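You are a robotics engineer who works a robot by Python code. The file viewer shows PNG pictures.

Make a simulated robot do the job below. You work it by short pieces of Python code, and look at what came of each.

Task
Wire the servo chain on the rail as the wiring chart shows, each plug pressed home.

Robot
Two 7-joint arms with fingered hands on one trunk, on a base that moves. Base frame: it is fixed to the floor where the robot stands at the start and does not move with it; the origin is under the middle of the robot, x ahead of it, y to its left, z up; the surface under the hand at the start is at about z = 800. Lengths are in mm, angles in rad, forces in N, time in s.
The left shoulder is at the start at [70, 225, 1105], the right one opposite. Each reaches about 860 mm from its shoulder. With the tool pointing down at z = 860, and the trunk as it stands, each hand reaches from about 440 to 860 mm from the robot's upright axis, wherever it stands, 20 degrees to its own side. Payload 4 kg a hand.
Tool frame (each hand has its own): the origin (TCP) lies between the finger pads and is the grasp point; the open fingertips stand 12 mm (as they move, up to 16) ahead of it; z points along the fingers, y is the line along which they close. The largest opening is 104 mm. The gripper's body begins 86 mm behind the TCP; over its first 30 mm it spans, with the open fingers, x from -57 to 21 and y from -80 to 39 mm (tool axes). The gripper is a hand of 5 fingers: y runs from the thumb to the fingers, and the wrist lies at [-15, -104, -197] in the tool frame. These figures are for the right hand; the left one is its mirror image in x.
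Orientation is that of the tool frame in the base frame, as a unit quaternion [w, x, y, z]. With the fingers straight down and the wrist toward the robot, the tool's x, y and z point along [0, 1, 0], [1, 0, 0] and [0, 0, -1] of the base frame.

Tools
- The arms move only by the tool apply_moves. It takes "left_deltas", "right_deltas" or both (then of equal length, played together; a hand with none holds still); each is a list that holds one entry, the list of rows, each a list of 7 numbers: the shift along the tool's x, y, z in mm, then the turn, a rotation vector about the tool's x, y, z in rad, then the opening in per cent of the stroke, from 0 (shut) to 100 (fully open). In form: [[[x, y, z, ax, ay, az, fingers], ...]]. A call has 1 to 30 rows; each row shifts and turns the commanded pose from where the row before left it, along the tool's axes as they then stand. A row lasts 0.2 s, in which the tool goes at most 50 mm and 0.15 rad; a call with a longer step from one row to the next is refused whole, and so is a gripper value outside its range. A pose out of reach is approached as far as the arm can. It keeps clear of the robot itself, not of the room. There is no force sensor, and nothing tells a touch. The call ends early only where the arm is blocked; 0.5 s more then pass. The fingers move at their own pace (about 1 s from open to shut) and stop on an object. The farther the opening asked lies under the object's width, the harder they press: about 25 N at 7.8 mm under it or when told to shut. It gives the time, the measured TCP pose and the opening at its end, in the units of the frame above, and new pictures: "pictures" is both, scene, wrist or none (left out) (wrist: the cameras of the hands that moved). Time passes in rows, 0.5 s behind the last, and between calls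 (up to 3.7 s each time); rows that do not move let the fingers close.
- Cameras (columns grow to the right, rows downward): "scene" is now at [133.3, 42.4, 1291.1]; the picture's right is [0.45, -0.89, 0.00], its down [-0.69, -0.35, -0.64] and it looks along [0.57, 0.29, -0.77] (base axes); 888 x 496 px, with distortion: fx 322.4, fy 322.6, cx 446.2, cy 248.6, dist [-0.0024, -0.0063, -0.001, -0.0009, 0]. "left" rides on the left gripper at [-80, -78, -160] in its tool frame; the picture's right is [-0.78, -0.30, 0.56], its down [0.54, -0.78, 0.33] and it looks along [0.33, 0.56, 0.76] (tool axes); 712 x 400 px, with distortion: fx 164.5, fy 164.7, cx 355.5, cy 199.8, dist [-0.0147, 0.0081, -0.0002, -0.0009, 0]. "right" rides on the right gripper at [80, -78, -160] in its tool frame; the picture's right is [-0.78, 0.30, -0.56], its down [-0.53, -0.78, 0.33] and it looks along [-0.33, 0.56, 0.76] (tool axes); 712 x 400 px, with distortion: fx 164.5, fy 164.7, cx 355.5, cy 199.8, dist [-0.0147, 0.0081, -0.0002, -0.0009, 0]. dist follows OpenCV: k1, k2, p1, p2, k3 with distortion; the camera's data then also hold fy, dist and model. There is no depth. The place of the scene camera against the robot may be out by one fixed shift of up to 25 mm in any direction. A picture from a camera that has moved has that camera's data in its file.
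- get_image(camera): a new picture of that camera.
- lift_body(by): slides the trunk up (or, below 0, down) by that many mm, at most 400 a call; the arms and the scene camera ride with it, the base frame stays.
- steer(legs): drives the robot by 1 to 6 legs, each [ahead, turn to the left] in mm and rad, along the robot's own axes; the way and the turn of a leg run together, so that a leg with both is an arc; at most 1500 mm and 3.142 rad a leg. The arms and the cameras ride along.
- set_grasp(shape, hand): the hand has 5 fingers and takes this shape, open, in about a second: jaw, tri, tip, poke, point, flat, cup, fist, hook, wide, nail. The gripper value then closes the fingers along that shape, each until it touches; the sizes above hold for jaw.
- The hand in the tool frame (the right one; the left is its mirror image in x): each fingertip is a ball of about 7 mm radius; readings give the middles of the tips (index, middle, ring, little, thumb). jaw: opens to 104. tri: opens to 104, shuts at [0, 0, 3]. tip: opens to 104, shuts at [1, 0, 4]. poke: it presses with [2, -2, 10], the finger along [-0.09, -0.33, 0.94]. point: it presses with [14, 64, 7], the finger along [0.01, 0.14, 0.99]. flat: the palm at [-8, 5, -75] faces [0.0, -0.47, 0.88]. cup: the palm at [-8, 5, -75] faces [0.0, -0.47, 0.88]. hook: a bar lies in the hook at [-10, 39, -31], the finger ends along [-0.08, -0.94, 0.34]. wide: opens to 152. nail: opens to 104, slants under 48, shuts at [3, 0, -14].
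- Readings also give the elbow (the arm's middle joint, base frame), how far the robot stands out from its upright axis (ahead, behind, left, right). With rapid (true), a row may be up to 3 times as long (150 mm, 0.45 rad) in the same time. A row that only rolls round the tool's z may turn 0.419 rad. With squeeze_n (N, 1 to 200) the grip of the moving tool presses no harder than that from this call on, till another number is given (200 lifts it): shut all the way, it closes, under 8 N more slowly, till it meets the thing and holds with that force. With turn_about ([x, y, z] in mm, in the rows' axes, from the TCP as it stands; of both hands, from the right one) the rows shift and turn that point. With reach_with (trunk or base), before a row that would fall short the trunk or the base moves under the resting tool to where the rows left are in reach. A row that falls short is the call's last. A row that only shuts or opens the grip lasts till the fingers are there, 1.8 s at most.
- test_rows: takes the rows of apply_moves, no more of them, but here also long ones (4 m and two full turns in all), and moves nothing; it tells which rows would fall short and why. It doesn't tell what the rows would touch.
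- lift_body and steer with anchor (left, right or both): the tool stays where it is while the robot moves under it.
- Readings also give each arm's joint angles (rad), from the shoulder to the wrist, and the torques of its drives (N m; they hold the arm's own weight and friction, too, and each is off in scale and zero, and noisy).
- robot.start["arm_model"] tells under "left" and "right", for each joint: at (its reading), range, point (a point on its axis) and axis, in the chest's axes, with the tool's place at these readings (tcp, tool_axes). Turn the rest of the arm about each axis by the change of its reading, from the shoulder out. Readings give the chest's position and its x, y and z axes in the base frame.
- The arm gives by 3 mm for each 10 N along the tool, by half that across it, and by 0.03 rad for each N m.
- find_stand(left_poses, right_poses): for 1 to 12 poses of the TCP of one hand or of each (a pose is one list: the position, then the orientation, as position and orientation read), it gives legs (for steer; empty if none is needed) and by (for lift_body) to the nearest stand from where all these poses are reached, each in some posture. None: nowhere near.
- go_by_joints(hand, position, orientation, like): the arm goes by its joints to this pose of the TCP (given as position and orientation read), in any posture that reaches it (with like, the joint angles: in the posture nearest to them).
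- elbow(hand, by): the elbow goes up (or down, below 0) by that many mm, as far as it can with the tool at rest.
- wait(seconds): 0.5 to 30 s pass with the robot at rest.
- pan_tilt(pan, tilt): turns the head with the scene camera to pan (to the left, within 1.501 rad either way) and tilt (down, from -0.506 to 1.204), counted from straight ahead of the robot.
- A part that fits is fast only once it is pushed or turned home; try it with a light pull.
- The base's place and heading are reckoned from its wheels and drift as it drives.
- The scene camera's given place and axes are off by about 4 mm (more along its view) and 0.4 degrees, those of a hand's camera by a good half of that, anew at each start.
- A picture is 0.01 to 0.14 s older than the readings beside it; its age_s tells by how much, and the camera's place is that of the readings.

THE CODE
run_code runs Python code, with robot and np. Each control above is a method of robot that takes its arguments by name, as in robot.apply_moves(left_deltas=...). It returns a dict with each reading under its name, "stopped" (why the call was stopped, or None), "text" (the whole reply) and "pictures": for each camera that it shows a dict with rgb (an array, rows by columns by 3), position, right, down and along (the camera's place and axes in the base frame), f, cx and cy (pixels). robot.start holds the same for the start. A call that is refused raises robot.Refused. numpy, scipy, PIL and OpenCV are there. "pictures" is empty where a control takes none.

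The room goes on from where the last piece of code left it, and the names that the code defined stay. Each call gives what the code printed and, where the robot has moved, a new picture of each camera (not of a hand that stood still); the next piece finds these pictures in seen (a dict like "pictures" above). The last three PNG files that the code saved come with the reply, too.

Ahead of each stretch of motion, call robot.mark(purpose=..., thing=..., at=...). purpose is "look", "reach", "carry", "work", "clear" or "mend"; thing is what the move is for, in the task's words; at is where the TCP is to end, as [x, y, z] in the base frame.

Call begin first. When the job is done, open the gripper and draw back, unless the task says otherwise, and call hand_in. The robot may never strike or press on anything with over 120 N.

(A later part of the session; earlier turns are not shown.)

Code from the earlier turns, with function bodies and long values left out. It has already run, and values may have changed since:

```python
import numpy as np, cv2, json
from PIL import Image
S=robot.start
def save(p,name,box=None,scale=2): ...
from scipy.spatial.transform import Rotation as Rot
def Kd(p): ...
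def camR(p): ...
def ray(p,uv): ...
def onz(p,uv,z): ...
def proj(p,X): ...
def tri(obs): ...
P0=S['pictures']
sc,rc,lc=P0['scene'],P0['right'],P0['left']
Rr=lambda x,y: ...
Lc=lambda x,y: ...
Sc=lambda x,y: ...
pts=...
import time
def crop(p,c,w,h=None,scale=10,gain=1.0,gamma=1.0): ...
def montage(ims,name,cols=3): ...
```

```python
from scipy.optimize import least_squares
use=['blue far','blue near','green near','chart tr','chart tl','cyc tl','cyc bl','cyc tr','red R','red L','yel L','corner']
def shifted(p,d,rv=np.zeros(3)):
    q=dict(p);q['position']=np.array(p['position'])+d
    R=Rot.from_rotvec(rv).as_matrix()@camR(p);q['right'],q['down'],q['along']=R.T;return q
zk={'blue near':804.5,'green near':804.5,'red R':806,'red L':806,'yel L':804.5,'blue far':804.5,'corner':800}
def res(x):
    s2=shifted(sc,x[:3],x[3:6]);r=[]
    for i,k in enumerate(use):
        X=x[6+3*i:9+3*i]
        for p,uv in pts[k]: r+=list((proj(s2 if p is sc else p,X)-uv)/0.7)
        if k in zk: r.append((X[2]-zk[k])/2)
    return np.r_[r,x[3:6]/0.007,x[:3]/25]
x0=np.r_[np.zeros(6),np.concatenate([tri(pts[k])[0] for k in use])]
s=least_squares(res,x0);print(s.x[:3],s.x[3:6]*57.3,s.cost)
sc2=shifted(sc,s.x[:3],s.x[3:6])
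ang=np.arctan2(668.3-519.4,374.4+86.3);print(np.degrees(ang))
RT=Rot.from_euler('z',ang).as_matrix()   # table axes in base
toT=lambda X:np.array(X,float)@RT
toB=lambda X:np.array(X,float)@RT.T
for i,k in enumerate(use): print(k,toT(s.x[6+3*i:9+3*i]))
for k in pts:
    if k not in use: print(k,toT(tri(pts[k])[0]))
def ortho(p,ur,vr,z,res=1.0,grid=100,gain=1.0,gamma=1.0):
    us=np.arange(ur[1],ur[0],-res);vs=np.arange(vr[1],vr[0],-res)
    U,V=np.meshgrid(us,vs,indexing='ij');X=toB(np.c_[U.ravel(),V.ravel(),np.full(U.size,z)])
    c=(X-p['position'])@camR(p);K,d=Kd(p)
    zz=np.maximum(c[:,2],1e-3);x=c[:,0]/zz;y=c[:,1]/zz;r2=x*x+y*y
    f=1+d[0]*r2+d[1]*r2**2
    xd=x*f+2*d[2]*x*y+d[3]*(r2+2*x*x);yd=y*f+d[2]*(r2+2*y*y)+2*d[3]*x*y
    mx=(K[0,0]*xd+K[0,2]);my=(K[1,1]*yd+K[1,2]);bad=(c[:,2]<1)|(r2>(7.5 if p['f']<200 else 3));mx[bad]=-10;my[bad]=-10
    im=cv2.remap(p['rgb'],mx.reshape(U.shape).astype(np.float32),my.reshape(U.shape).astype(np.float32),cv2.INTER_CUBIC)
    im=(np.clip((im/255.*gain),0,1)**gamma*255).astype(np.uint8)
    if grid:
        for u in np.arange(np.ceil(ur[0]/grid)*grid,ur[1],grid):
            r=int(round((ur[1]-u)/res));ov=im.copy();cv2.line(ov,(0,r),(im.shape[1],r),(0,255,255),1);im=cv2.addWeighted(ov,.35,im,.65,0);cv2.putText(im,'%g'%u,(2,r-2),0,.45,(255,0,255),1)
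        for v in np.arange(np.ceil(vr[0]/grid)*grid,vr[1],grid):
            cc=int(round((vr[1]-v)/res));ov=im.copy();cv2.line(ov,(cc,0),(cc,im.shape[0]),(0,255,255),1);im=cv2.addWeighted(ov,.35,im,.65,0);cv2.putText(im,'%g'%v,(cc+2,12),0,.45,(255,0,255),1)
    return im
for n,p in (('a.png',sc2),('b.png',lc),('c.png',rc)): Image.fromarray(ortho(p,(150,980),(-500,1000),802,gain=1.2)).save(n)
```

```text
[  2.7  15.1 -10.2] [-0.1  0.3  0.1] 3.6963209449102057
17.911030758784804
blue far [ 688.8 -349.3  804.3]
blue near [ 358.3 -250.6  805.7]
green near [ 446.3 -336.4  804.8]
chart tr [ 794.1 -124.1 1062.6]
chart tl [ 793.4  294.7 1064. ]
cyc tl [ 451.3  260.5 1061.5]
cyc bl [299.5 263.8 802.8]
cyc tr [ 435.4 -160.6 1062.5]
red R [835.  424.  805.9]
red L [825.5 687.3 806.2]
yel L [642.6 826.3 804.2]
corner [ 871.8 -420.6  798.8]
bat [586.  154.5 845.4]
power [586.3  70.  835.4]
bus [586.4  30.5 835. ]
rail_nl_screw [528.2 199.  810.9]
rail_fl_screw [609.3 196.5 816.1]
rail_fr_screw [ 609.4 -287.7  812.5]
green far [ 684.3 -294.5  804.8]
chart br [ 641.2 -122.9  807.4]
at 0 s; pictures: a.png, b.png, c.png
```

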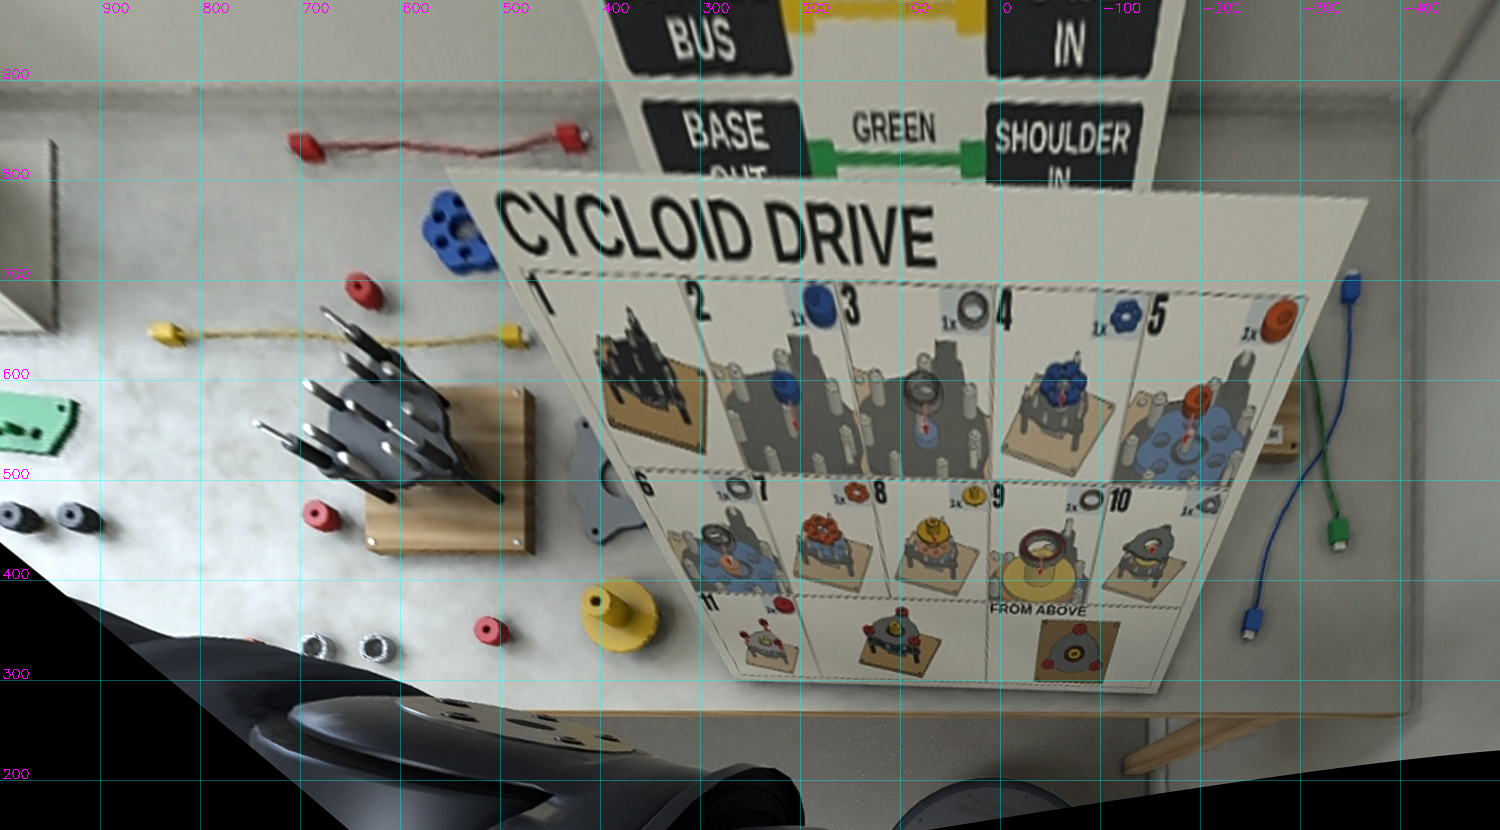

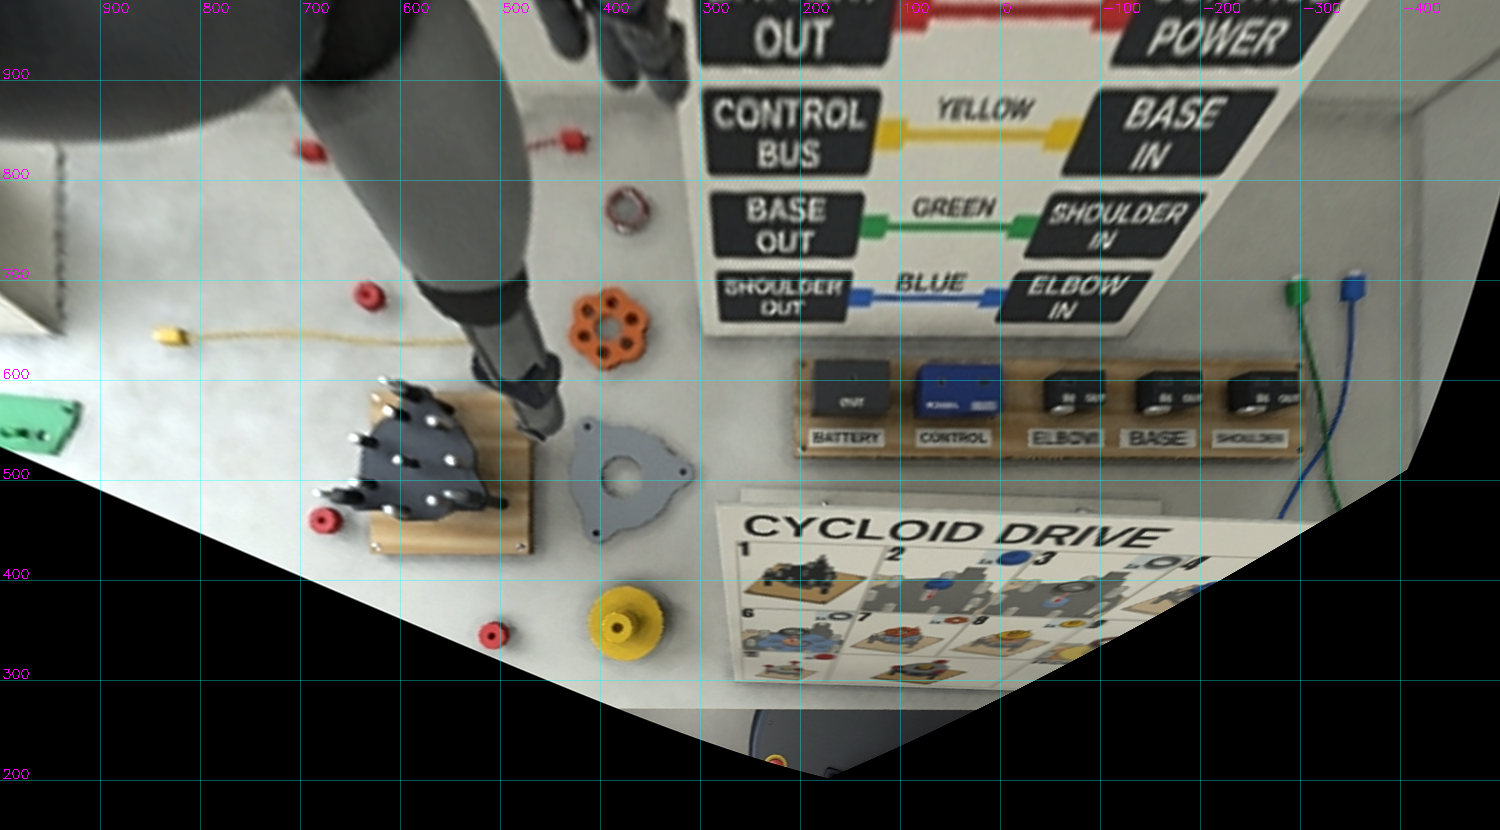

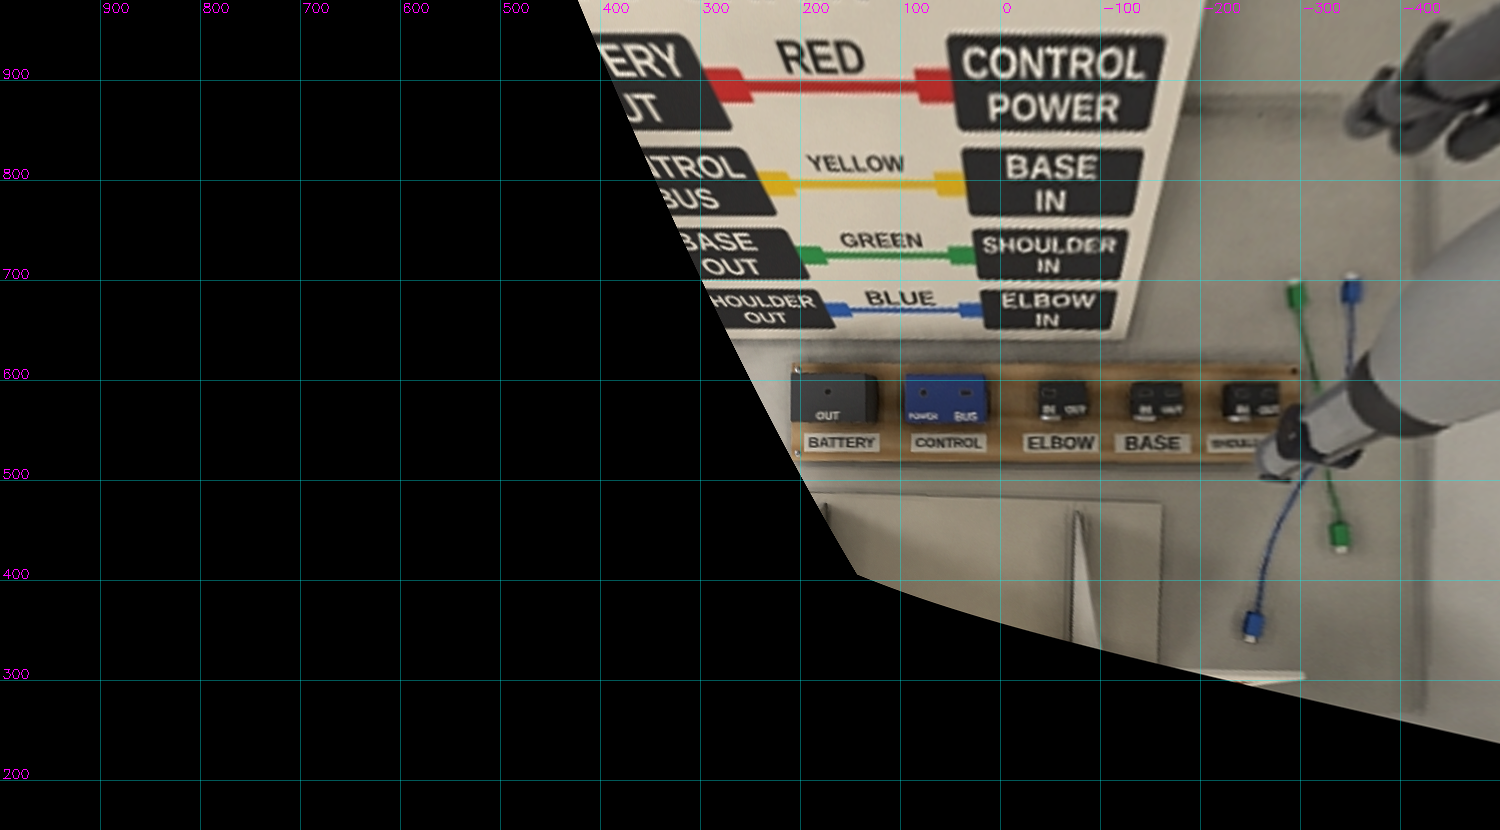

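```python
from scipy.optimize import minimize
def box_faces(c,R,h):
    F=[]
    for ax in range(3):
        for sg in (1,-1):
            a,b=[i for i in range(3) if i!=ax]
            q=np.zeros((4,3));q[:,ax]=sg*h[ax];q[:,a]=np.array([1,1,-1,-1])*h[a];q[:,b]=np.array([1,-1,-1,1])*h[b]
            F.append((c+q@R.T,R[:,ax]*sg))
    return F
SS=12
def render(p,polys,roi,sig):
    x0,y0,w,h=roi;lab=np.zeros((h*SS,w*SS),np.uint8)
    for l,q in polys:
        uv=(proj(p,q)-[x0,y0]+.5)*SS-.5
        hull=cv2.convexHull(np.round(uv*16).astype(np.int32))
        cv2.fillConvexPoly(lab,hull,int(l),cv2.LINE_8,4)
    n=max(l for l,q in polys)+1
    out=[]
    for l in range(n):
        m=cv2.resize((lab==l).astype(np.float32),(w,h),interpolation=cv2.INTER_AREA)
        out.append(cv2.GaussianBlur(m,(0,0),sig) if sig>0.05 else m)
    return np.array(out)
def plug_polys(p,c,R,dims,cord=True):
    # R columns: axis (to nose), width, thickness; c: body centre (base frame)
    L,W,T,nl,nw,nt=dims;o=np.array(p['position'])
    body=[(1+i,q) for i,(q,n) in enumerate(box_faces(c,R,[L/2,W/2,T/2])) if n@(o-q.mean(0))>0]
    nose=[(7+i//2,q) for i,(q,n) in enumerate(box_faces(c+R[:,0]*(L+nl)/2,R,[nl/2,nw/2,nt/2])) if n@(o-q.mean(0))>0]
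    cd=[(10,q) for i,(q,n) in enumerate(box_faces(c-R[:,0]*(L+16)/2,R,[8,1.5,1.5])) if n@(o-q.mean(0))>0] if cord else []
    return (cd+body+nose) if R[:,0]@(o-c)>L/2 else (nose+body+cd)
def fitres(p,polys,roi,sig,mask=None,ret=False):
    x0,y0,w,h=roi;I=p['rgb'][y0:y0+h,x0:x0+w].astype(float).reshape(-1,3)
    C=render(p,polys,roi,sig);bg=C[0];fg=1-bg
    yy,xx=np.mgrid[0:h,0:w];xx=xx/w-.5;yy=yy/h-.5
    sh=cv2.GaussianBlur(fg,(0,0),2.5)
    A=np.stack([bg,bg*xx,bg*yy,bg*sh,bg*sh*xx,bg*sh*yy]+list(C[1:]),-1).reshape(h*w,-1)
    m=np.ones(h*w) if mask is None else mask.ravel().astype(float)
    A2=A*m[:,None]
    co=np.linalg.solve(A2.T@A2+1e-3*np.eye(A.shape[1]),A2.T@(I*m[:,None]))
    if ret: return (A@co).reshape(h,w,3)
    return ((A@co-I)*m[:,None]).ravel()
def lm(f,x0,steps,iters=15,verbose=False):
    x=np.array(x0,float);steps=np.array(steps,float);lam=1e-2;r=f(x);c=r@r
    for it in range(iters):
        J=np.array([(f(x+np.eye(len(x))[i]*steps[i])-f(x-np.eye(len(x))[i]*steps[i]))/2 for i in range(len(x))]).T
        H=J.T@J;g=J.T@r;ok=False
        for t in range(6):
            d=-np.linalg.solve(H+lam*np.diag(np.diag(H))+1e-9*np.eye(len(x)),g);r2=f(x+d*steps)
            if r2@r2<c: x=x+d*steps;imp=c-r2@r2;r=r2;c=r@r;lam/=3;ok=True;break
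            lam*=5
        if not ok or imp<1e-4*c: break
    sd=np.sqrt(np.diag(np.linalg.pinv(H))*c/len(r))*steps
    return x,sd,np.sqrt(c/len(r))
Rz=lambda a:Rot.from_euler('z',a).as_matrix()
def roi_at(p,X,w,h=None):
    h=h or w;uv=proj(p,X);return (int(round(uv[0]-w/2)),int(round(uv[1]-h/2)),w,h)
obs=[(sc2,[356,-252,804.5],np.radians(170),28),(sc2,[446,-338,804.5],np.radians(188),26),(rc,[356,-252,804.5],np.radians(170),24),(rc,[446,-338,804.5],np.radians(188),20),(lc,[690,-350,804.5],0,26),(lc,[685,-295,804.5],.1,24)]
rois=[roi_at(p,toB(c),w) for p,c,a,w in obs]
def pol(x,i): 
    return plug_polys(obs[i][0],toB([x[7+3*i],x[8+3*i],804.5]),RT@Rz(x[9+3*i]),x[:6])
def f(x): return np.concatenate([fitres(obs[i][0],pol(x,i),rois[i],x[6]) for i in range(len(obs))])
x0=np.r_[24,17,9,7,11,4.5,.6,np.concatenate([[c[0],c[1],a] for p,c,a,w in obs])]
t=time.time();x,sd,rms=lm(f,x0,np.r_[[.4]*6,.05,[.4,.4,.03]*6],iters=20);print(time.time()-t)
np.set_printoptions(precision=2);print(x,sd,rms)
ims=[]
for i in range(6):
    x0_,y0_,w,h=rois[i]
    for a in (obs[i][0]['rgb'][y0_:y0_+h,x0_:x0_+w],np.clip(fitres(obs[i][0],pol(x,i),rois[i],x[6],ret=True),0,255).astype(np.uint8)):
        ims.append(cv2.resize(a,(280,280),interpolation=cv2.INTER_NEAREST))
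montage(ims,'a.png',4)
```

```text
20.522464513778687
[  20.82   13.71    8.09    6.56    9.37    2.16    0.55  358.43 -250.4     2.89  446.97 -335.94    3.25  356.88 -251.71    2.87  446.12 -337.82    3.22
  690.42 -348.64   -0.06  686.36 -293.92    0.13] [0.04 0.04 0.06 0.05 0.05 0.08 0.01 0.03 0.03 0.   0.03 0.03 0.   0.03 0.04 0.   0.04 0.06 0.   0.05 0.05 0.   0.05 0.05 0.  ] 3.8879107425683825
at 0 s; pictures: a.png
```

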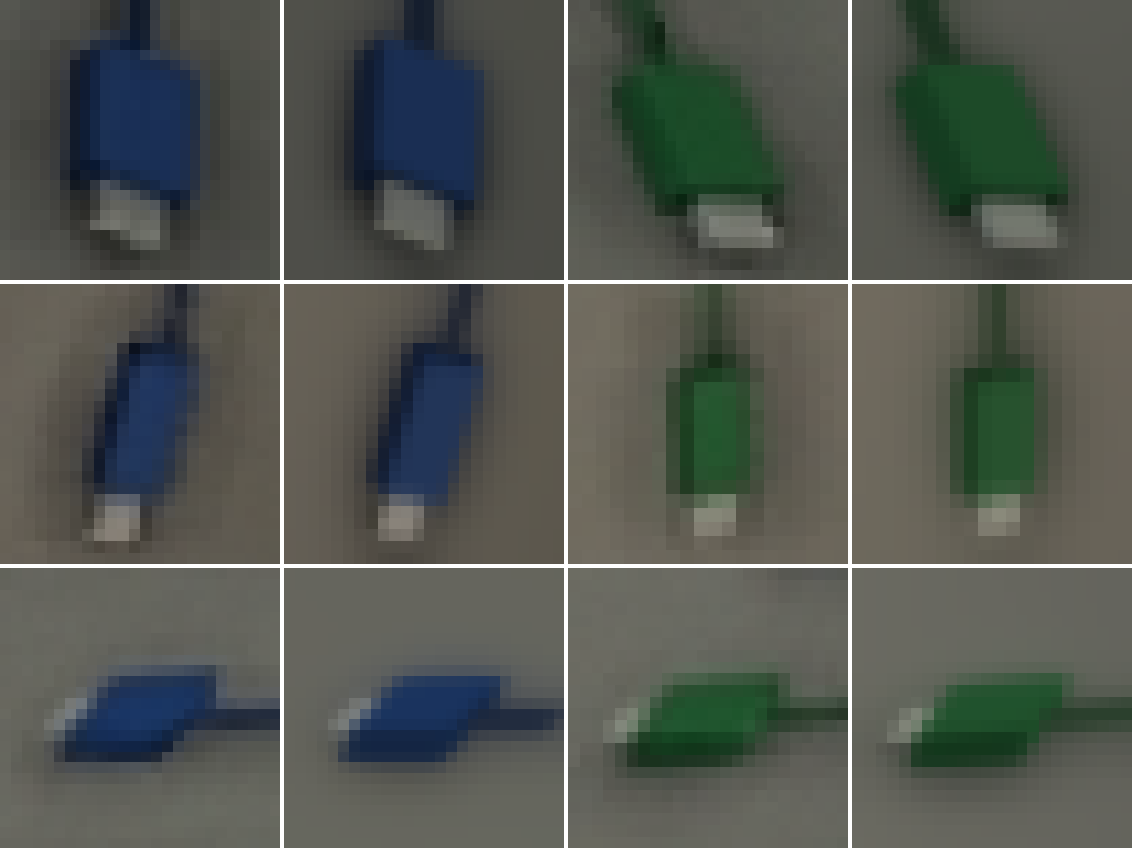

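```python
montage([crop(lc,(610,330),200,140,scale=5,gain=2,gamma=.7)[0],crop(sc,(500,440),250,112,scale=4,gain=2,gamma=.7)[0]],'a.png',1)
montage([crop(sc,(255,45),140,90,scale=8,gain=1.6,gamma=.7)[0],crop(sc,(660,45),140,90,scale=8,gain=1.6,gamma=.7)[0]],'b.png',1)
montage([crop(rc,(400,230),200,150,scale=6,gain=1.8,gamma=.7)[0]],'c.png',1)
AM=S['arm_model']
def fk(hand,q):
    m=AM[hand];R=np.eye(3);t=np.zeros(3);P=[];A=[]
    for i in range(7):
        p=np.array(m['point'][i]);a=np.array(m['axis'][i]);a=a/np.linalg.norm(a)
        P.append(R@p+t);A.append(R@a)
        Ri=Rot.from_rotvec(a*(q[i]-m['at'][i])).as_matrix()
        t=R@(p-Ri@p)+t;R=R@Ri
    Rt=np.array(m['tool_axes']).T;u_,s_,vt=np.linalg.svd(Rt)
    return R@np.array(m['tcp'])+t,R@(u_@vt),np.array(P),np.array(A)
for h in ('left','right'):
    p,R,P,A=fk(h,np.zeros(7));print(h,p,R,P,A,sep='\n')
print([x for x in dir(robot) if not x.startswith('_')])
```

```text
left
[  34.66  209.94 -860.28]
[[ 0.   0.8 -0.6]
 [ 1.  -0.   0. ]
 [-0.  -0.6 -0.8]]
[[  69.8   154.8     0.1 ]
 [  69.8   224.8     0.1 ]
 [  69.89  224.88  -98.86]
 [  89.83  224.92 -329.87]
 [  69.82  224.96 -429.13]
 [  69.85  224.95 -639.9 ]
 [  69.87  224.95 -694.88]]
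[[ 0. -1. -0.]
 [ 1.  0.  0.]
 [-0. -0.  1.]
 [ 0. -1. -0.]
 [-0. -0.  1.]
 [-0. -1. -0.]
 [-0. -0.  1.]]
right
[  34.57 -210.12 -860.43]
[[ 0.   0.8 -0.6]
 [ 1.  -0.   0. ]
 [ 0.  -0.6 -0.8]]
[[  69.8  -155.2     0.  ]
 [  69.81 -225.2    -0.02]
 [  69.84 -225.19  -99.08]
 [  89.83 -225.15 -330.01]
 [  69.8  -225.12 -429.19]
 [  69.79 -225.12 -640.05]
 [  69.81 -225.1  -695.03]]
[[ 0. -1. -0.]
 [-1.  0. -0.]
 [ 0.  0. -1.]
 [-0. -1. -0.]
 [ 0.  0. -1.]
 [-0. -1. -0.]
 [ 0.  0. -1.]]
['Refused', 'start']
at 0 s; pictures: a.png, b.png, c.png
```

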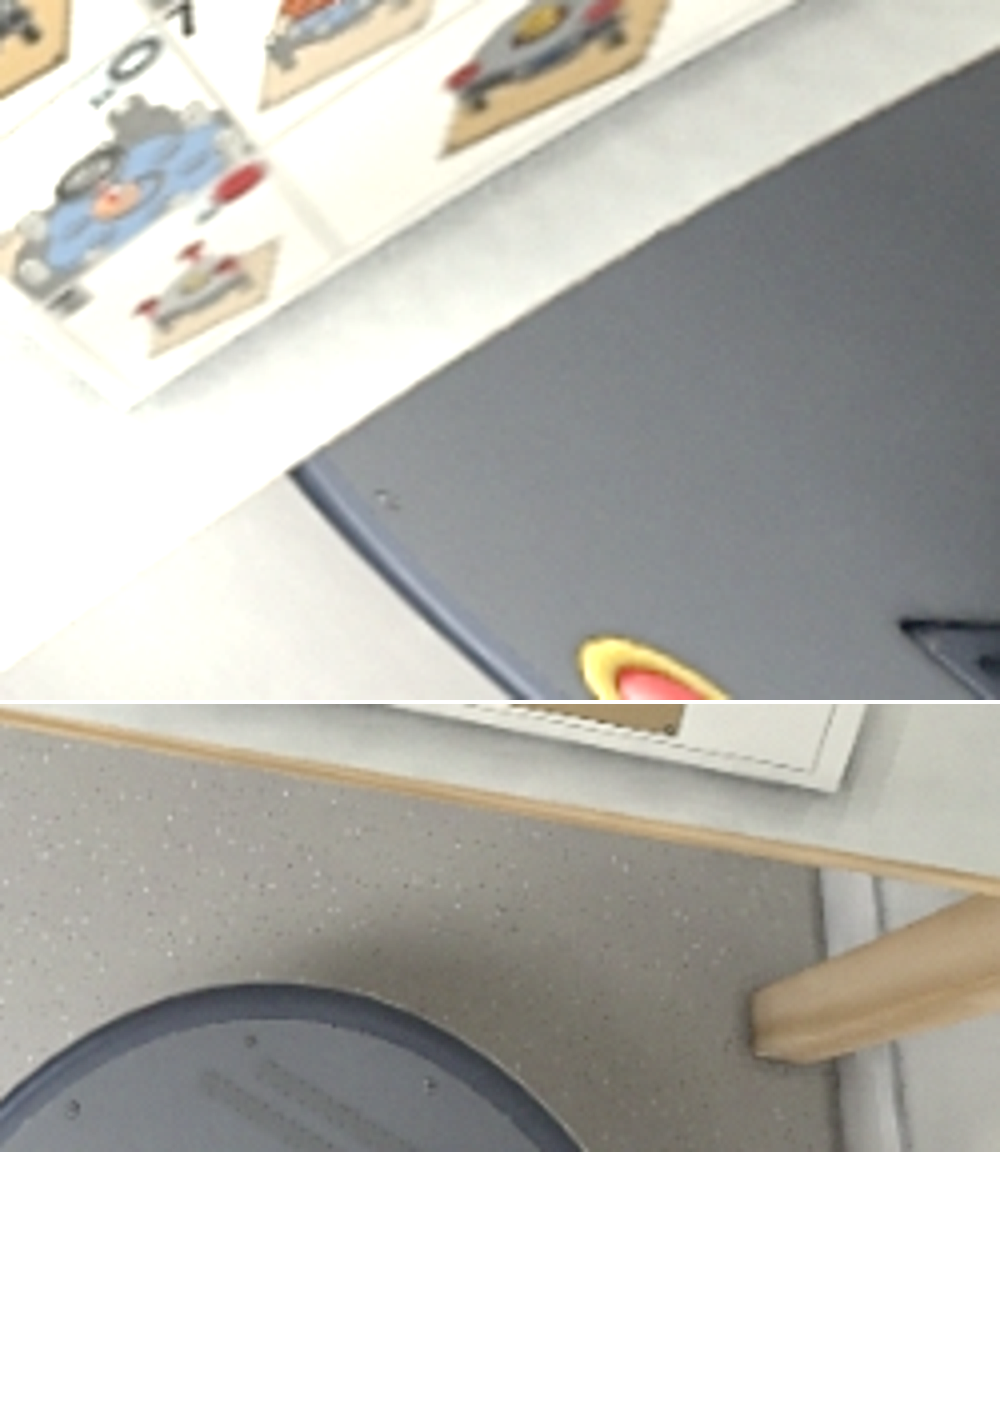

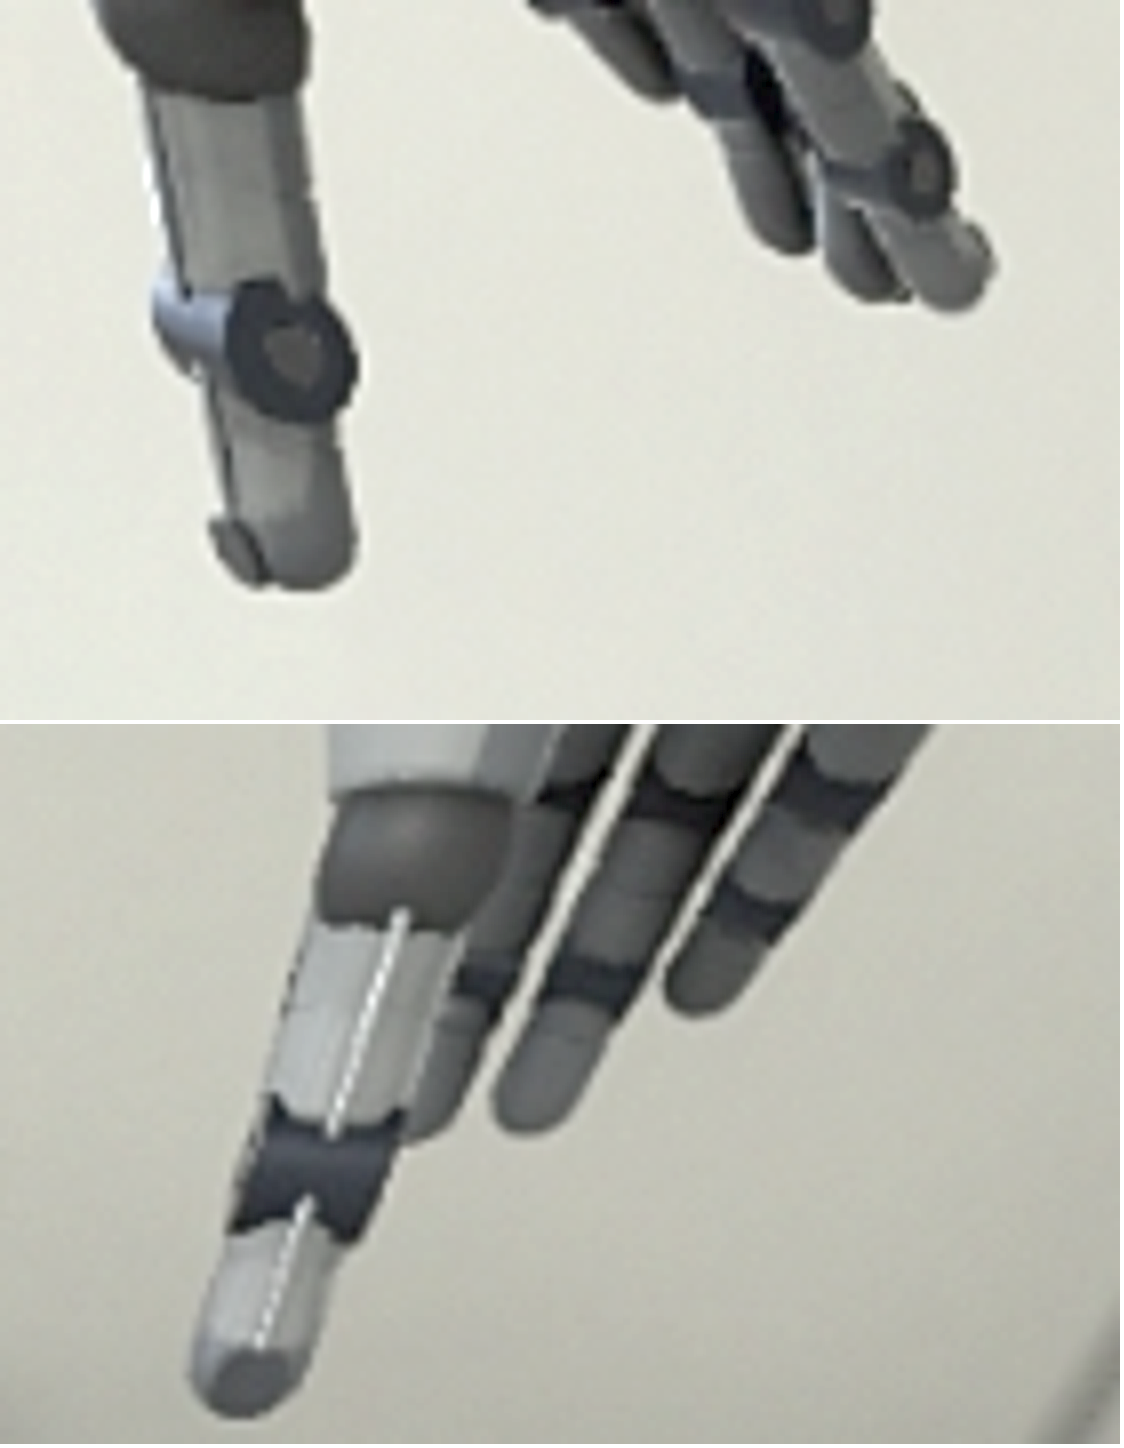

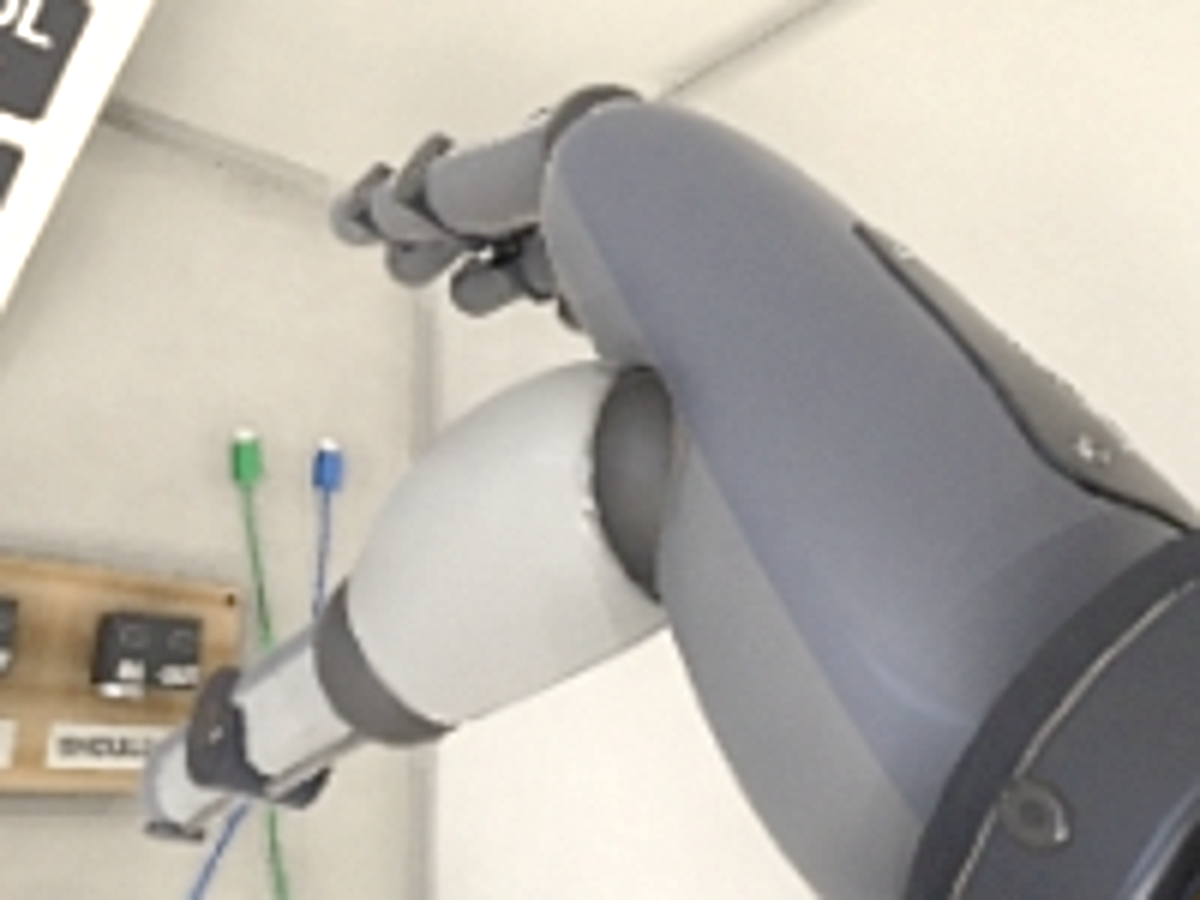

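```python
np.set_printoptions(precision=1)
# floor / wall line, table leg, base rim
for k,uv in {'skirt1':(375+820/4,384+(870-704)/4),'skirt2':(375+838/4,384+(1150-704)/4),'leg':(375+755/4,384+(1052-704)/4)}.items(): print(k,toT(onz(sc2,uv,0)))
print('skirt top',toT(onz(sc2,(375+900/4,384+(1100-704)/4),80)))
for z in (200,250,300):
    print(z,[np.hypot(*onz(sc2,uv,z)[:2]).round() for uv in [(375+260/4,384+(985-704)/4),(375+580/4,384+(1148-704)/4),(375,384+(1105-704)/4)]],np.hypot(*onz(lc,(510+290/5,260+468/5),z)[:2]), 'col corner',onz(lc,(510+900/5,260+622/5),z))
# wall corner line: two views
def plane_of(p,a,b):
    o,v1=ray(p,a);o,v2=ray(p,b);n=np.cross(v1,v2);return n/np.linalg.norm(n),o
pl=[plane_of(sc2,(683,150),(780,2)),plane_of(rc,(415,166),(700,3)),plane_of(lc,(494,25),(496,2))]
for z in (900,1200):
    A=np.array([n[:2] for n,o in pl]);b=np.array([n@o-n[2]*z for n,o in pl]);xy=np.linalg.lstsq(A,b,rcond=None)[0];print('corner',toT([*xy,z]),A@xy-b)
# gusset
print('gusset foot',toT(onz(rc,Rr(978,645),803)),toT(onz(rc,Rr(80,700),803)))
o,v=ray(rc,Rr(943,1000));o=toT(o);v=toT(v);print(o+v*(-77-o[1])/v[1])
o,v=ray(rc,Rr(955,800));o=toT(o);v=toT(v);print(o+v*(-77-o[1])/v[1])
print(robot.find_stand(right_poses=[list(toB([686,-294,810]))+list(np.roll(Rot.from_matrix(RT@np.array([[1,0,0],[0,-1,0],[0,0,-1.]])).as_quat(),1))])['text'])
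```

```text
skirt1 [ 451.6 -419.1    0. ]
skirt2 [ 248.9 -414.8    0. ]
leg [ 305.2 -353.5    0. ]
skirt top [ 280.9 -437.7   80. ]
200 [np.float64(271.0), np.float64(273.0), np.float64(272.0)] 257.84832498408036 col corner [-72.8  71.1 200. ]
250 [np.float64(265.0), np.float64(265.0), np.float64(264.0)] 262.9147931089649 col corner [-54.3  84.3 250. ]
300 [np.float64(259.0), np.float64(258.0), np.float64(256.0)] 268.8305182734364 col corner [-35.8  97.4 300. ]
corner [ 884.1 -434.2  900. ] [-0.6  2.5 -1.9]
corner [ 895.8 -447.8 1200. ] [ 0.3 -1.4  1.1]
gusset foot [469.5 -75.8 803. ] [477.5 173.2 803. ]
[416.7 -77.  997.1]
[427.7 -77.  885. ]
legs: [[150.0, 0.0], [0.0, 0.262]]
by: 0.0
at 0 s; pictures: scene
```

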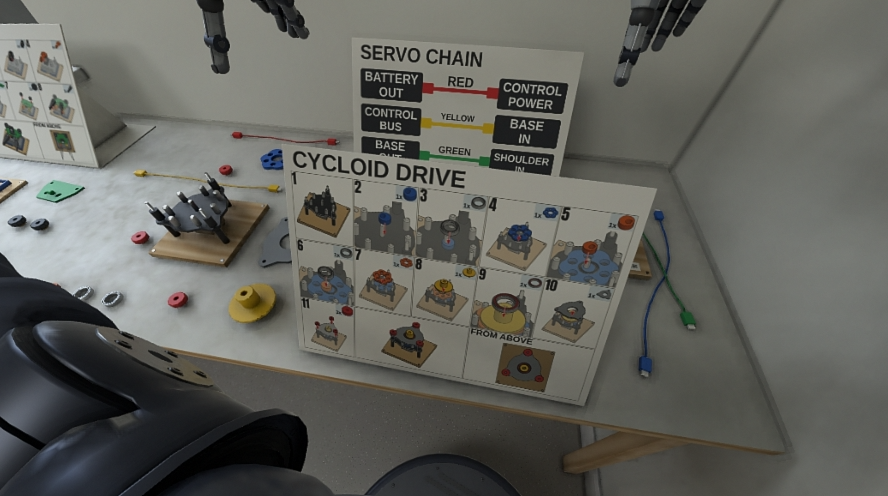

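```python
QL={h:np.array(AM[h]['range']) for h in AM}
_pre={}
for h in AM:
    p,R,P,A=fk(h,np.zeros(7));_pre[h]=(p,R,P,A)
def rod(a,t):
    K=np.array([[0,-a[2],a[1]],[a[2],0,-a[0]],[-a[1],a[0],0]]);return np.eye(3)+np.sin(t)*K+(1-np.cos(t))*K@K
def fk(hand,q):
    p0,R0,P0_,A0=_pre[hand];R=np.eye(3);t=np.zeros(3);P=np.zeros((7,3));A=np.zeros((7,3))
    for i in range(7):
        P[i]=R@P0_[i]+t;A[i]=R@A0[i];Ri=rod(A0[i],q[i]);t=R@(P0_[i]-Ri@P0_[i])+t;R=R@Ri
    return R@p0+t,R@R0,P,A
def rv(R): return Rot.from_matrix(R).as_rotvec()
def jac(p,P,A): return np.r_[np.cross(A,p-P).T/300,A.T]
def ik(hand,pc,Rc,q0,it=60,lim=0.03):
    q=np.array(q0,float);lo=QL[hand][:,0]+lim;hi=QL[hand][:,1]-lim
    for k in range(it):
        p,R,P,A=fk(hand,q);e=np.r_[(pc-p)/300,rv(Rc@R.T)]
        if np.abs(e).max()<3e-4: return q,True
        J=jac(p,P,A)
        for _ in range(3):
            d=J.T@np.linalg.solve(J@J.T+1e-3*np.eye(6),e)
            bl=((q<=lo)&(d<0))|((q>=hi)&(d>0))
            if not bl.any(): break
            J=J*(~bl)
        m=np.abs(d).max();q=np.clip(q+d*min(1,.4/m if m>0 else 1),lo,hi)
    return q,False
def nullwalk(hand,pc,Rc,q,step=.12,n=45):
    out=[q]
    for sg in (1,-1):
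        qq=q.copy();prev=None
        for k in range(n):
            p,R,P,A=fk(hand,qq);nv=np.linalg.svd(jac(p,P,A))[2][-1]
            if prev is None: nv=nv*sg*(1 if nv[np.argmax(np.abs(nv))]>0 else -1)
            elif nv@prev<0: nv=-nv
            prev=nv;q2,ok=ik(hand,pc,Rc,qq+nv*step,it=10)
            if not ok or np.linalg.norm(q2-qq)<.3*step or (q2<=QL[hand][:,0]+.031).any() or (q2>=QL[hand][:,1]-.031).any(): break
            qq=q2;out=out+[qq] if sg>0 else [qq]+out
    return out
# obstacles, bench frame
def quad_d(X,o,a,b):
    la,lb=np.linalg.norm(a),np.linalg.norm(b);ea=a/la;eb=b/lb;d=X-o
    s_=np.clip(d@ea,0,la);t_=np.clip(d@eb,0,lb);return np.linalg.norm(d-s_[:,None]*ea-t_[:,None]*eb,axis=1)
def box_d(X,lo,hi): return np.linalg.norm(np.maximum(0,np.maximum(np.array(lo)-X,X-np.array(hi))),axis=1)
OB={'cyc':lambda X:quad_d(X,np.array([300.5,263.8,803]),np.array([-13.5,-422,0]),np.array([151,-4.8,260.]))-3,
'chart':lambda X:quad_d(X,np.array([642,297,805.]),np.array([0,-421,0.]),np.array([152,0,259.]))-3,
'gus':lambda X:np.minimum(quad_d(X,np.array([472,-76,803.]),np.array([-60,0,200.]),np.array([-40,0,-12.])),quad_d(X,np.array([480,174,803.]),np.array([-60,0,200.]),np.array([-40,0,-12.])))-2,
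'rwall':lambda X:X[:,1]+430,'bwall':lambda X:885-X[:,0],
'table':lambda X:box_d(X,[266,-430,770],[890,2000,800]),
'rail':lambda X:np.minimum(box_d(X,[520,-297,800],[618,206,812]),np.minimum(box_d(X,[558,-265,800],[604,90,835]),box_d(X,[558,118,800],[606,192,846]))),
'cycl':lambda X:np.minimum(box_d(X,[425,470,800],[593,632,815]),box_d(X,[445,490,800],[575,615,900])),
'sign2':lambda X:box_d(X,[640,935,800],[850,1400,1070])}
def seg(a,b,ra,rb,n): 
    t=np.linspace(0,1,n)[:,None];return np.c_[np.array(a)*(1-t)+np.array(b)*t,ra*(1-t)+rb*t]
HAND=np.r_[seg([-15,-104,-197],[-15,-65,-145],44,38,3),seg([0,-50,-122],[2,8,-68],24,20,4),seg([-35,-50,-122],[-38,8,-68],24,20,4),
 seg([2,-50,-100],[0,-45,-50],22,16,3),seg([0,-45,-50],[0,-16,3],12,7,5),seg([6,15,-60],[5,36,-28],11,10,3),seg([5,36,-28],[1,16,3],9,7,4),
 seg([-12,35,-35],[-48,30,-40],11,10,4),np.array([[80,-78,-160,26],[88,-90,-177,26],[45,-80,-165,15]])]
def hand_sph(hand,p,R,H=None):
    H=(HAND if H is None else H).copy()
    if hand=='left': H[:,0]*=-1
    return np.c_[p+H[:,:3]@R.T,H[:,3]]
def arm_sph(hand,q,cp,cR):
    p,R,P,A=fk(hand,q);P=cp+P@cR.T
    return np.r_[seg(P[1],P[3],70,60,7),seg(P[3],P[5],58,42,8)]
def clear(sp,skip=()):
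    d={k:(f(sp[:,:3])-sp[:,3]).min() for k,f in OB.items() if k not in skip};k=min(d,key=d.get);return d[k],k
def tool(ydir,tilt=0,pitch=0,hand='right'):
    # z down, y along heading ydir (deg, bench frame); tilt>0: little-finger side down; pitch>0: wrist leans back
    a=np.radians(ydir);y=np.array([np.cos(a),np.sin(a),0]);z=np.array([0,0,-1.]);R=np.c_[np.cross(y,z),y,z]
    s_=1 if hand=='right' else -1
    return R@rod([1,0,0],-np.radians(pitch))@rod([0,1,0],s_*np.radians(tilt))
rng=np.random.default_rng(0)
def survey(hand,p,R,stand,verbose=True,skip=('table','rail')):
    cp=np.array([stand[0],stand[1],1105+stand[3]]);cR=Rz(np.radians(stand[2]))
    pc=(np.array(p)-cp)@cR;Rc=cR.T@R;sols=[]
    for t in range(10):
        q0=rng.uniform(QL[hand][:,0],QL[hand][:,1]);q0[:4]=[.8,.6,0,1.3]+rng.normal(0,.3,4)
        q,ok=ik(hand,pc,Rc,q0)
        if ok and all(np.abs(q-s_).max()>.25 for s_ in sols): sols+=nullwalk(hand,pc,Rc,q)
    best=None
    for q in sols:
        sp=arm_sph(hand,q,cp,cR);c=clear(sp);el=(sp[6,:3]-cp)@cR
        if el[0]<200 and abs(el[1])<230 or el[1]*(1 if hand=='left' else -1)<60: continue
        mg=np.minimum(q-QL[hand][:,0],QL[hand][:,1]-q).min()
        sc_=min(c[0],50)+40*min(mg,.5)
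        if best is None or sc_>best[0]: best=(sc_,c,q,sp[6,:3],mg)
    hc=clear(hand_sph(hand,np.array(p,float),R),skip)
    if best is None: return 'hand %.0f %s; UNREACHABLE'%hc,None
    return 'hand %.0f %s; arm %.0f %s; margin %.2f elbow %s q %s'%(*hc,*best[1],best[4],best[3].round(),best[2].round(1)),best[2]
print(tool(90,25),tool(0,0,15))
jobs={'R green near':('right',[446,-337,810],tool(-90+6)),'R green far':('right',[686,-294,810],tool(-90+7)),'R blue far':('right',[690,-349,810],tool(-90)),'R blue near':('right',[357,-251,810],tool(90-15)),
'R SHIN':('right',[586,-227,852],tool(90,25)),'R SHOUT':('right',[586,-252,852],tool(0,25)),'R BASEIN':('right',[586,-137,852],tool(0,30)),'R POWER':('right',[586,70,852],tool(90,22)),
'L BASEOUT':('left',[586,-162,852],tool(-90,22,hand='left')),'L ELBIN':('left',[586,-47,852],tool(-90,22,hand='left')),'L BUS':('left',[586,30,852],tool(-90,22,hand='left')),'L BAT':('left',[586,155,862],tool(-60,22,hand='left')),
'L yelR':('left',[642,487,810],tool(0,hand='left')),'L redR':('left',[835,424,810],tool(0,0,10,hand='left'))}
t=time.time()
for st in [(200,30,0,200),(220,60,-10,220)]:
    print(st)
    for k,(h,p,R) in jobs.items(): print(' ',k,survey(h,p,R,st)[0])
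print(time.time()-t)
```

```text
[[-0.9  0.  -0.4]
 [ 0.   1.   0. ]
 [ 0.4  0.  -0.9]] [[ 0.   1.   0.3]
 [ 1.   0.   0. ]
 [ 0.   0.3 -1. ]]
(200, 30, 0, 200)
  R green near hand 27 cyc; arm 29 cyc; margin 0.35 elbow [ 117. -301. 1031.] q [-0.6  0.3 -0.1  2.2 -0.4 -1.6  1.7]
  R green far hand 42 chart; arm 51 cyc; margin 0.24 elbow [ 364. -290. 1003.] q [ 0.2  0.3 -0.4  1.5 -0.3 -1.8  1.7]
  R blue far hand 35 rwall; arm 60 cyc; margin 0.28 elbow [ 367. -286. 1002.] q [ 0.2  0.3 -0.2  1.5 -0.3 -1.7  1.6]
  R blue near hand 31 rwall; arm 32 rwall; margin 0.39 elbow [  58. -244. 1056.] q [-0.8  0.1  0.5  2.1 -2.1  1.5  1.4]
  R SHIN hand 55 rwall; arm 57 rwall; margin 0.18 elbow [ 591. -138. 1249.] q [ 1.4 -0.2  2.3  1.4  1.5  1.5  0.5]
  R SHOUT hand 37 rwall; arm 39 rwall; margin 0.53 elbow [ 188. -252.  990.] q [-0.3  0.1  0.4  2.   0.8 -1.2 -0.2]
  R BASEIN hand 30 cyc; arm 51 rwall; margin 0.45 elbow [ 179. -319. 1012.] q [-0.4  0.4 -0.1  2.1  0.6 -0.9  0.3]
  R POWER hand 17 chart; arm 41 chart; margin 0.55 elbow [ 544. -291. 1147.] q [ 1.1  0.4 -1.7  1.4 -1.3  0.8  2.5]
  L BASEOUT hand 27 chart; arm 41 chart; margin 0.32 elbow [ 545.  207. 1128.] q [ 1.  -0.1 -1.6  1.  -1.3  0.9  2.5]
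  L ELBIN hand 17 chart; arm 41 chart; margin 0.61 elbow [ 573.  307. 1185.] q [ 1.2  0.2 -2.   1.3  2.2 -0.7 -0.8]
  L BUS hand 17 chart; arm 41 chart; margin 0.56 elbow [ 562.  368. 1200.] q [ 1.3  0.4 -2.   1.5  2.2 -0.7 -0.9]
  L BAT hand 16 chart; arm 54 cyc; margin 0.73 elbow [ 337.  438. 1038.] q [ 0.2  0.6 -0.5  1.8  1.3 -1.2 -0.5]
  L yelR hand -2 cycl; arm 52 cyc; margin 0.56 elbow [288. 319. 981.] q [ 0.   0.2  0.6  1.6  0.5 -1.2 -0.7]
  L redR hand 9 bwall; arm 104 chart; margin 0.54 elbow [ 483.  487. 1205.] q [ 1.2  0.8 -2.   1.1  0.  -0.2  1.9]
(220, 60, -10, 220)
  R green near hand 27 cyc; arm 29 cyc; margin 0.46 elbow [ 112. -260. 1037.] q [-0.5  0.3 -0.1  2.1 -0.4 -1.5  1.6]
  R green far hand 42 chart; arm 51 cyc; margin 0.33 elbow [ 368. -296. 1042.] q [ 0.4  0.3 -0.7  1.4 -0.1 -1.7  1.8]
  R blue far hand 35 rwall; arm 54 cyc; margin 0.38 elbow [ 368. -280. 1035.] q [ 0.4  0.3 -0.4  1.3 -0.2 -1.6  1.7]
  R blue near hand 31 rwall; arm 32 rwall; margin 0.49 elbow [  60. -244. 1064.] q [-0.6  0.3  0.3  2.   1.1 -1.5 -1.7]
  R SHIN hand 55 rwall; arm 54 rwall; margin 0.11 elbow [ 374. -316. 1053.] q [ 0.4  0.4 -0.3  1.2 -2.   1.9  1.8]
  R SHOUT hand 37 rwall; arm 39 rwall; margin 0.55 elbow [ 199. -221. 1002.] q [-0.2  0.2  0.3  1.8  0.8 -1.3 -0.3]
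  R BASEIN hand 30 cyc; arm 51 cyc; margin 0.57 elbow [ 179. -317. 1035.] q [-0.2  0.5 -0.3  1.9  0.7 -0.8  0.3]
  R POWER hand 17 chart; arm 41 chart; margin 0.54 elbow [ 543. -259. 1200.] q [ 1.2  0.2 -2.   1.3  2.2 -0.7 -0.9]
  L BASEOUT hand 27 chart; arm 41 chart; margin 0.47 elbow [ 591.  224. 1130.] q [ 0.9  0.1 -1.6  1.1  1.7 -0.8 -0.5]
  L ELBIN hand 17 chart; arm 41 chart; margin 0.66 elbow [ 623.  321. 1186.] q [ 1.1  0.4 -1.9  1.5  1.9 -0.6 -0.6]
  L BUS hand 17 chart; arm 41 chart; margin 0.89 elbow [ 507.  392. 1076.] q [ 0.5  0.5 -1.   1.6  1.4 -1.1 -0.6]
  L BAT hand 16 chart; arm 101 chart; margin 0.58 elbow [ 529.  516. 1236.] q [ 1.1  1.1 -2.   1.9  1.6 -0.2 -0.2]
  L yelR hand -2 cycl; arm 65 cycl; margin 0.53 elbow [ 422.  583. 1284.] q [ 0.9  1.5 -2.   1.7 -0.5 -0.4  2.2]
  L redR hand 9 bwall; arm 56 cyc; margin 0.76 elbow [ 395.  381. 1021.] q [ 0.1  0.4  0.3  1.3  0.5 -0.7 -0.3]
12.735503911972046
at 0 s; pictures: none, as the robot has not moved
```

```python
def q2R(q): return Rot.from_quat(np.roll(np.array(q,float),-1)).as_matrix()
def R2q(R): return [float(v) for v in np.roll(Rot.from_matrix(R).as_quat(),1)]
ST=dict(S);LOG=[]
tT=np.zeros(3)
toT=lambda X:(np.array(X,float)-tT)@RT
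toB=lambda X:np.array(X,float)@RT.T+tT
def upd(r,tag=''):
    for k,v in r.items():
        if k not in('pictures','text'): ST[k]=v
    for cam,p in r.get('pictures',{}).items():
        LOG.append(dict(cam=cam,p=p,st=dict(ST),tag=tag,n=len(LOG)))
    if r.get('stopped'): print('STOPPED',r['stopped'])
    return r
upd(S,'start')
def snap(tag='',cams=('scene','left','right')):
    out={}
    for c in cams:
        r=upd(robot.get_image(camera=c),tag);out[c]=r['pictures'][c]
    return out
def pose(h,st=None):
    st=st or ST;return toT(st[h+'_position']),RT.T@q2R(st[h+'_orientation'])
def chest(st=None):
    st=st or ST;C=np.array(st['chest axes']).T;u_,s_,vt=np.linalg.svd(C);return toT(st['chest position']),RT.T@u_@vt
def status(hs=('left','right')):
    cp,cR=chest();print('t',ST['clock'],'chest',cp,'head %.1f'%np.degrees(np.arctan2(cR[1,0],cR[0,0])))
    for h in hs:
        p,R=pose(h);q=np.array(ST[h+'_joint angles'])
        print(h,'p',p,'open',ST[h+'_opening'],'elbow',toT(ST[h+'_elbow']),'q',' '.join('%.2f'%v for v in q),'arm %.0f %s'%clear(arm_sph(h,q,cp,cR)),'hand %.0f %s'%clear(hand_sph(h,p,R),('table','rail')))
r=robot.test_rows(right_deltas=[[[0,-50,0,0,0,0,100]]]);print(r.keys());print(r['text'])
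print(survey('right',[660,-170,1220],tool(-70),(215,60,-5,220)))
cp1=np.array([215,60,1325.]);cR1=Rz(np.radians(-5))
pc=(np.array([660,-190,1200])-cp1)@cR1;Rc=cR1.T@tool(-70)
qr,ok=ik('right',pc,Rc,[1.0,.4,-1.2,1.5,.3,-1.6,2.0]);print(ok,qr,pc)
q0=np.array(S['right_joint angles']);cp0=np.array([0,0,1325.]);cR0=RT.T
for t in np.linspace(0,1,9):
    q=q0*(1-t)+qr*t;p,R,P,A=fk('right',q);p=cp0+cR0@p;R=cR0@R
    print(p,cp0+cR0@P[3],clear(arm_sph('right',q,cp0,cR0)),clear(hand_sph('right',p,R)))
```

```text
dict_keys(['stopped', 'text', 'every row is in reach', 'right fingertips at the last pose, as now bent (base frame)', 'pictures'])
every row is in reach
right fingertips at the last pose, as now bent (base frame): [[616.0, 59.0, 1126.0], [617.0, 42.0, 1125.0], [617.0, 25.0, 1129.0], [615.0, 10.0, 1148.0], [499.0, 53.0, 1127.0]]
('hand 147 bwall; arm 56 rwall; margin 0.29 elbow [ 460. -314. 1551.] q [ 2.4  0.4 -2.3  2.  -1.4  1.5 -0.7]', array([ 2.4,  0.4, -2.3,  2. , -1.4,  1.5, -0.7]))
True [ 2.   0.7 -1.8  2.1  1.4 -2.   2.4] [ 465.1 -210.3 -125. ]
[ 594.5 -136.5 1349.5] [ 286.9 -333.  1451.1] (np.float64(37.00023729297402), 'rwall') (np.float64(228.61702690754345), 'rwall')
[ 579.7  -19.9 1368.6] [ 278.2 -356.7 1450.2] (np.float64(13.297471983321657), 'rwall') (np.float64(251.40496357406096), 'rwall')
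[ 561.4   38.8 1444. ] [ 267.9 -379.7 1448.6] (np.float64(-9.734772912191318), 'rwall') (np.float64(235.44664449405957), 'rwall')
[ 577.7   17.7 1513.8] [ 255.9 -402.  1446.3] (np.float64(-31.958650303972718), 'rwall') (np.float64(209.35333124413896), 'rwall')
[ 616.5  -56.7 1519.1] [ 242.4 -423.2 1443.3] (np.float64(-53.2399667898643), 'rwall') (np.float64(203.21964573864767), 'rwall')
[ 635.2 -144.1 1452. ] [ 227.5 -443.4 1439.5] (np.float64(-73.449044136937), 'rwall') (np.float64(187.1967109927828), 'rwall')
[ 602.7 -221.6 1347.5] [ 211.1 -462.5 1435. ] (np.float64(-92.46156980331034), 'rwall') (np.float64(158.5205329082736), 'rwall')
[ 512.1 -286.5 1249.9] [ 193.5 -480.2 1429.8] (np.float64(-110.1594301585294), 'rwall') (np.float64(77.61705959486846), 'rwall')
[ 377.9 -343.1 1200. ] [ 174.8 -496.4 1424. ] (np.float64(-126.43151995346165), 'rwall') (np.float64(39.670534304707814), 'rwall')
at 0 s; pictures: scene
```

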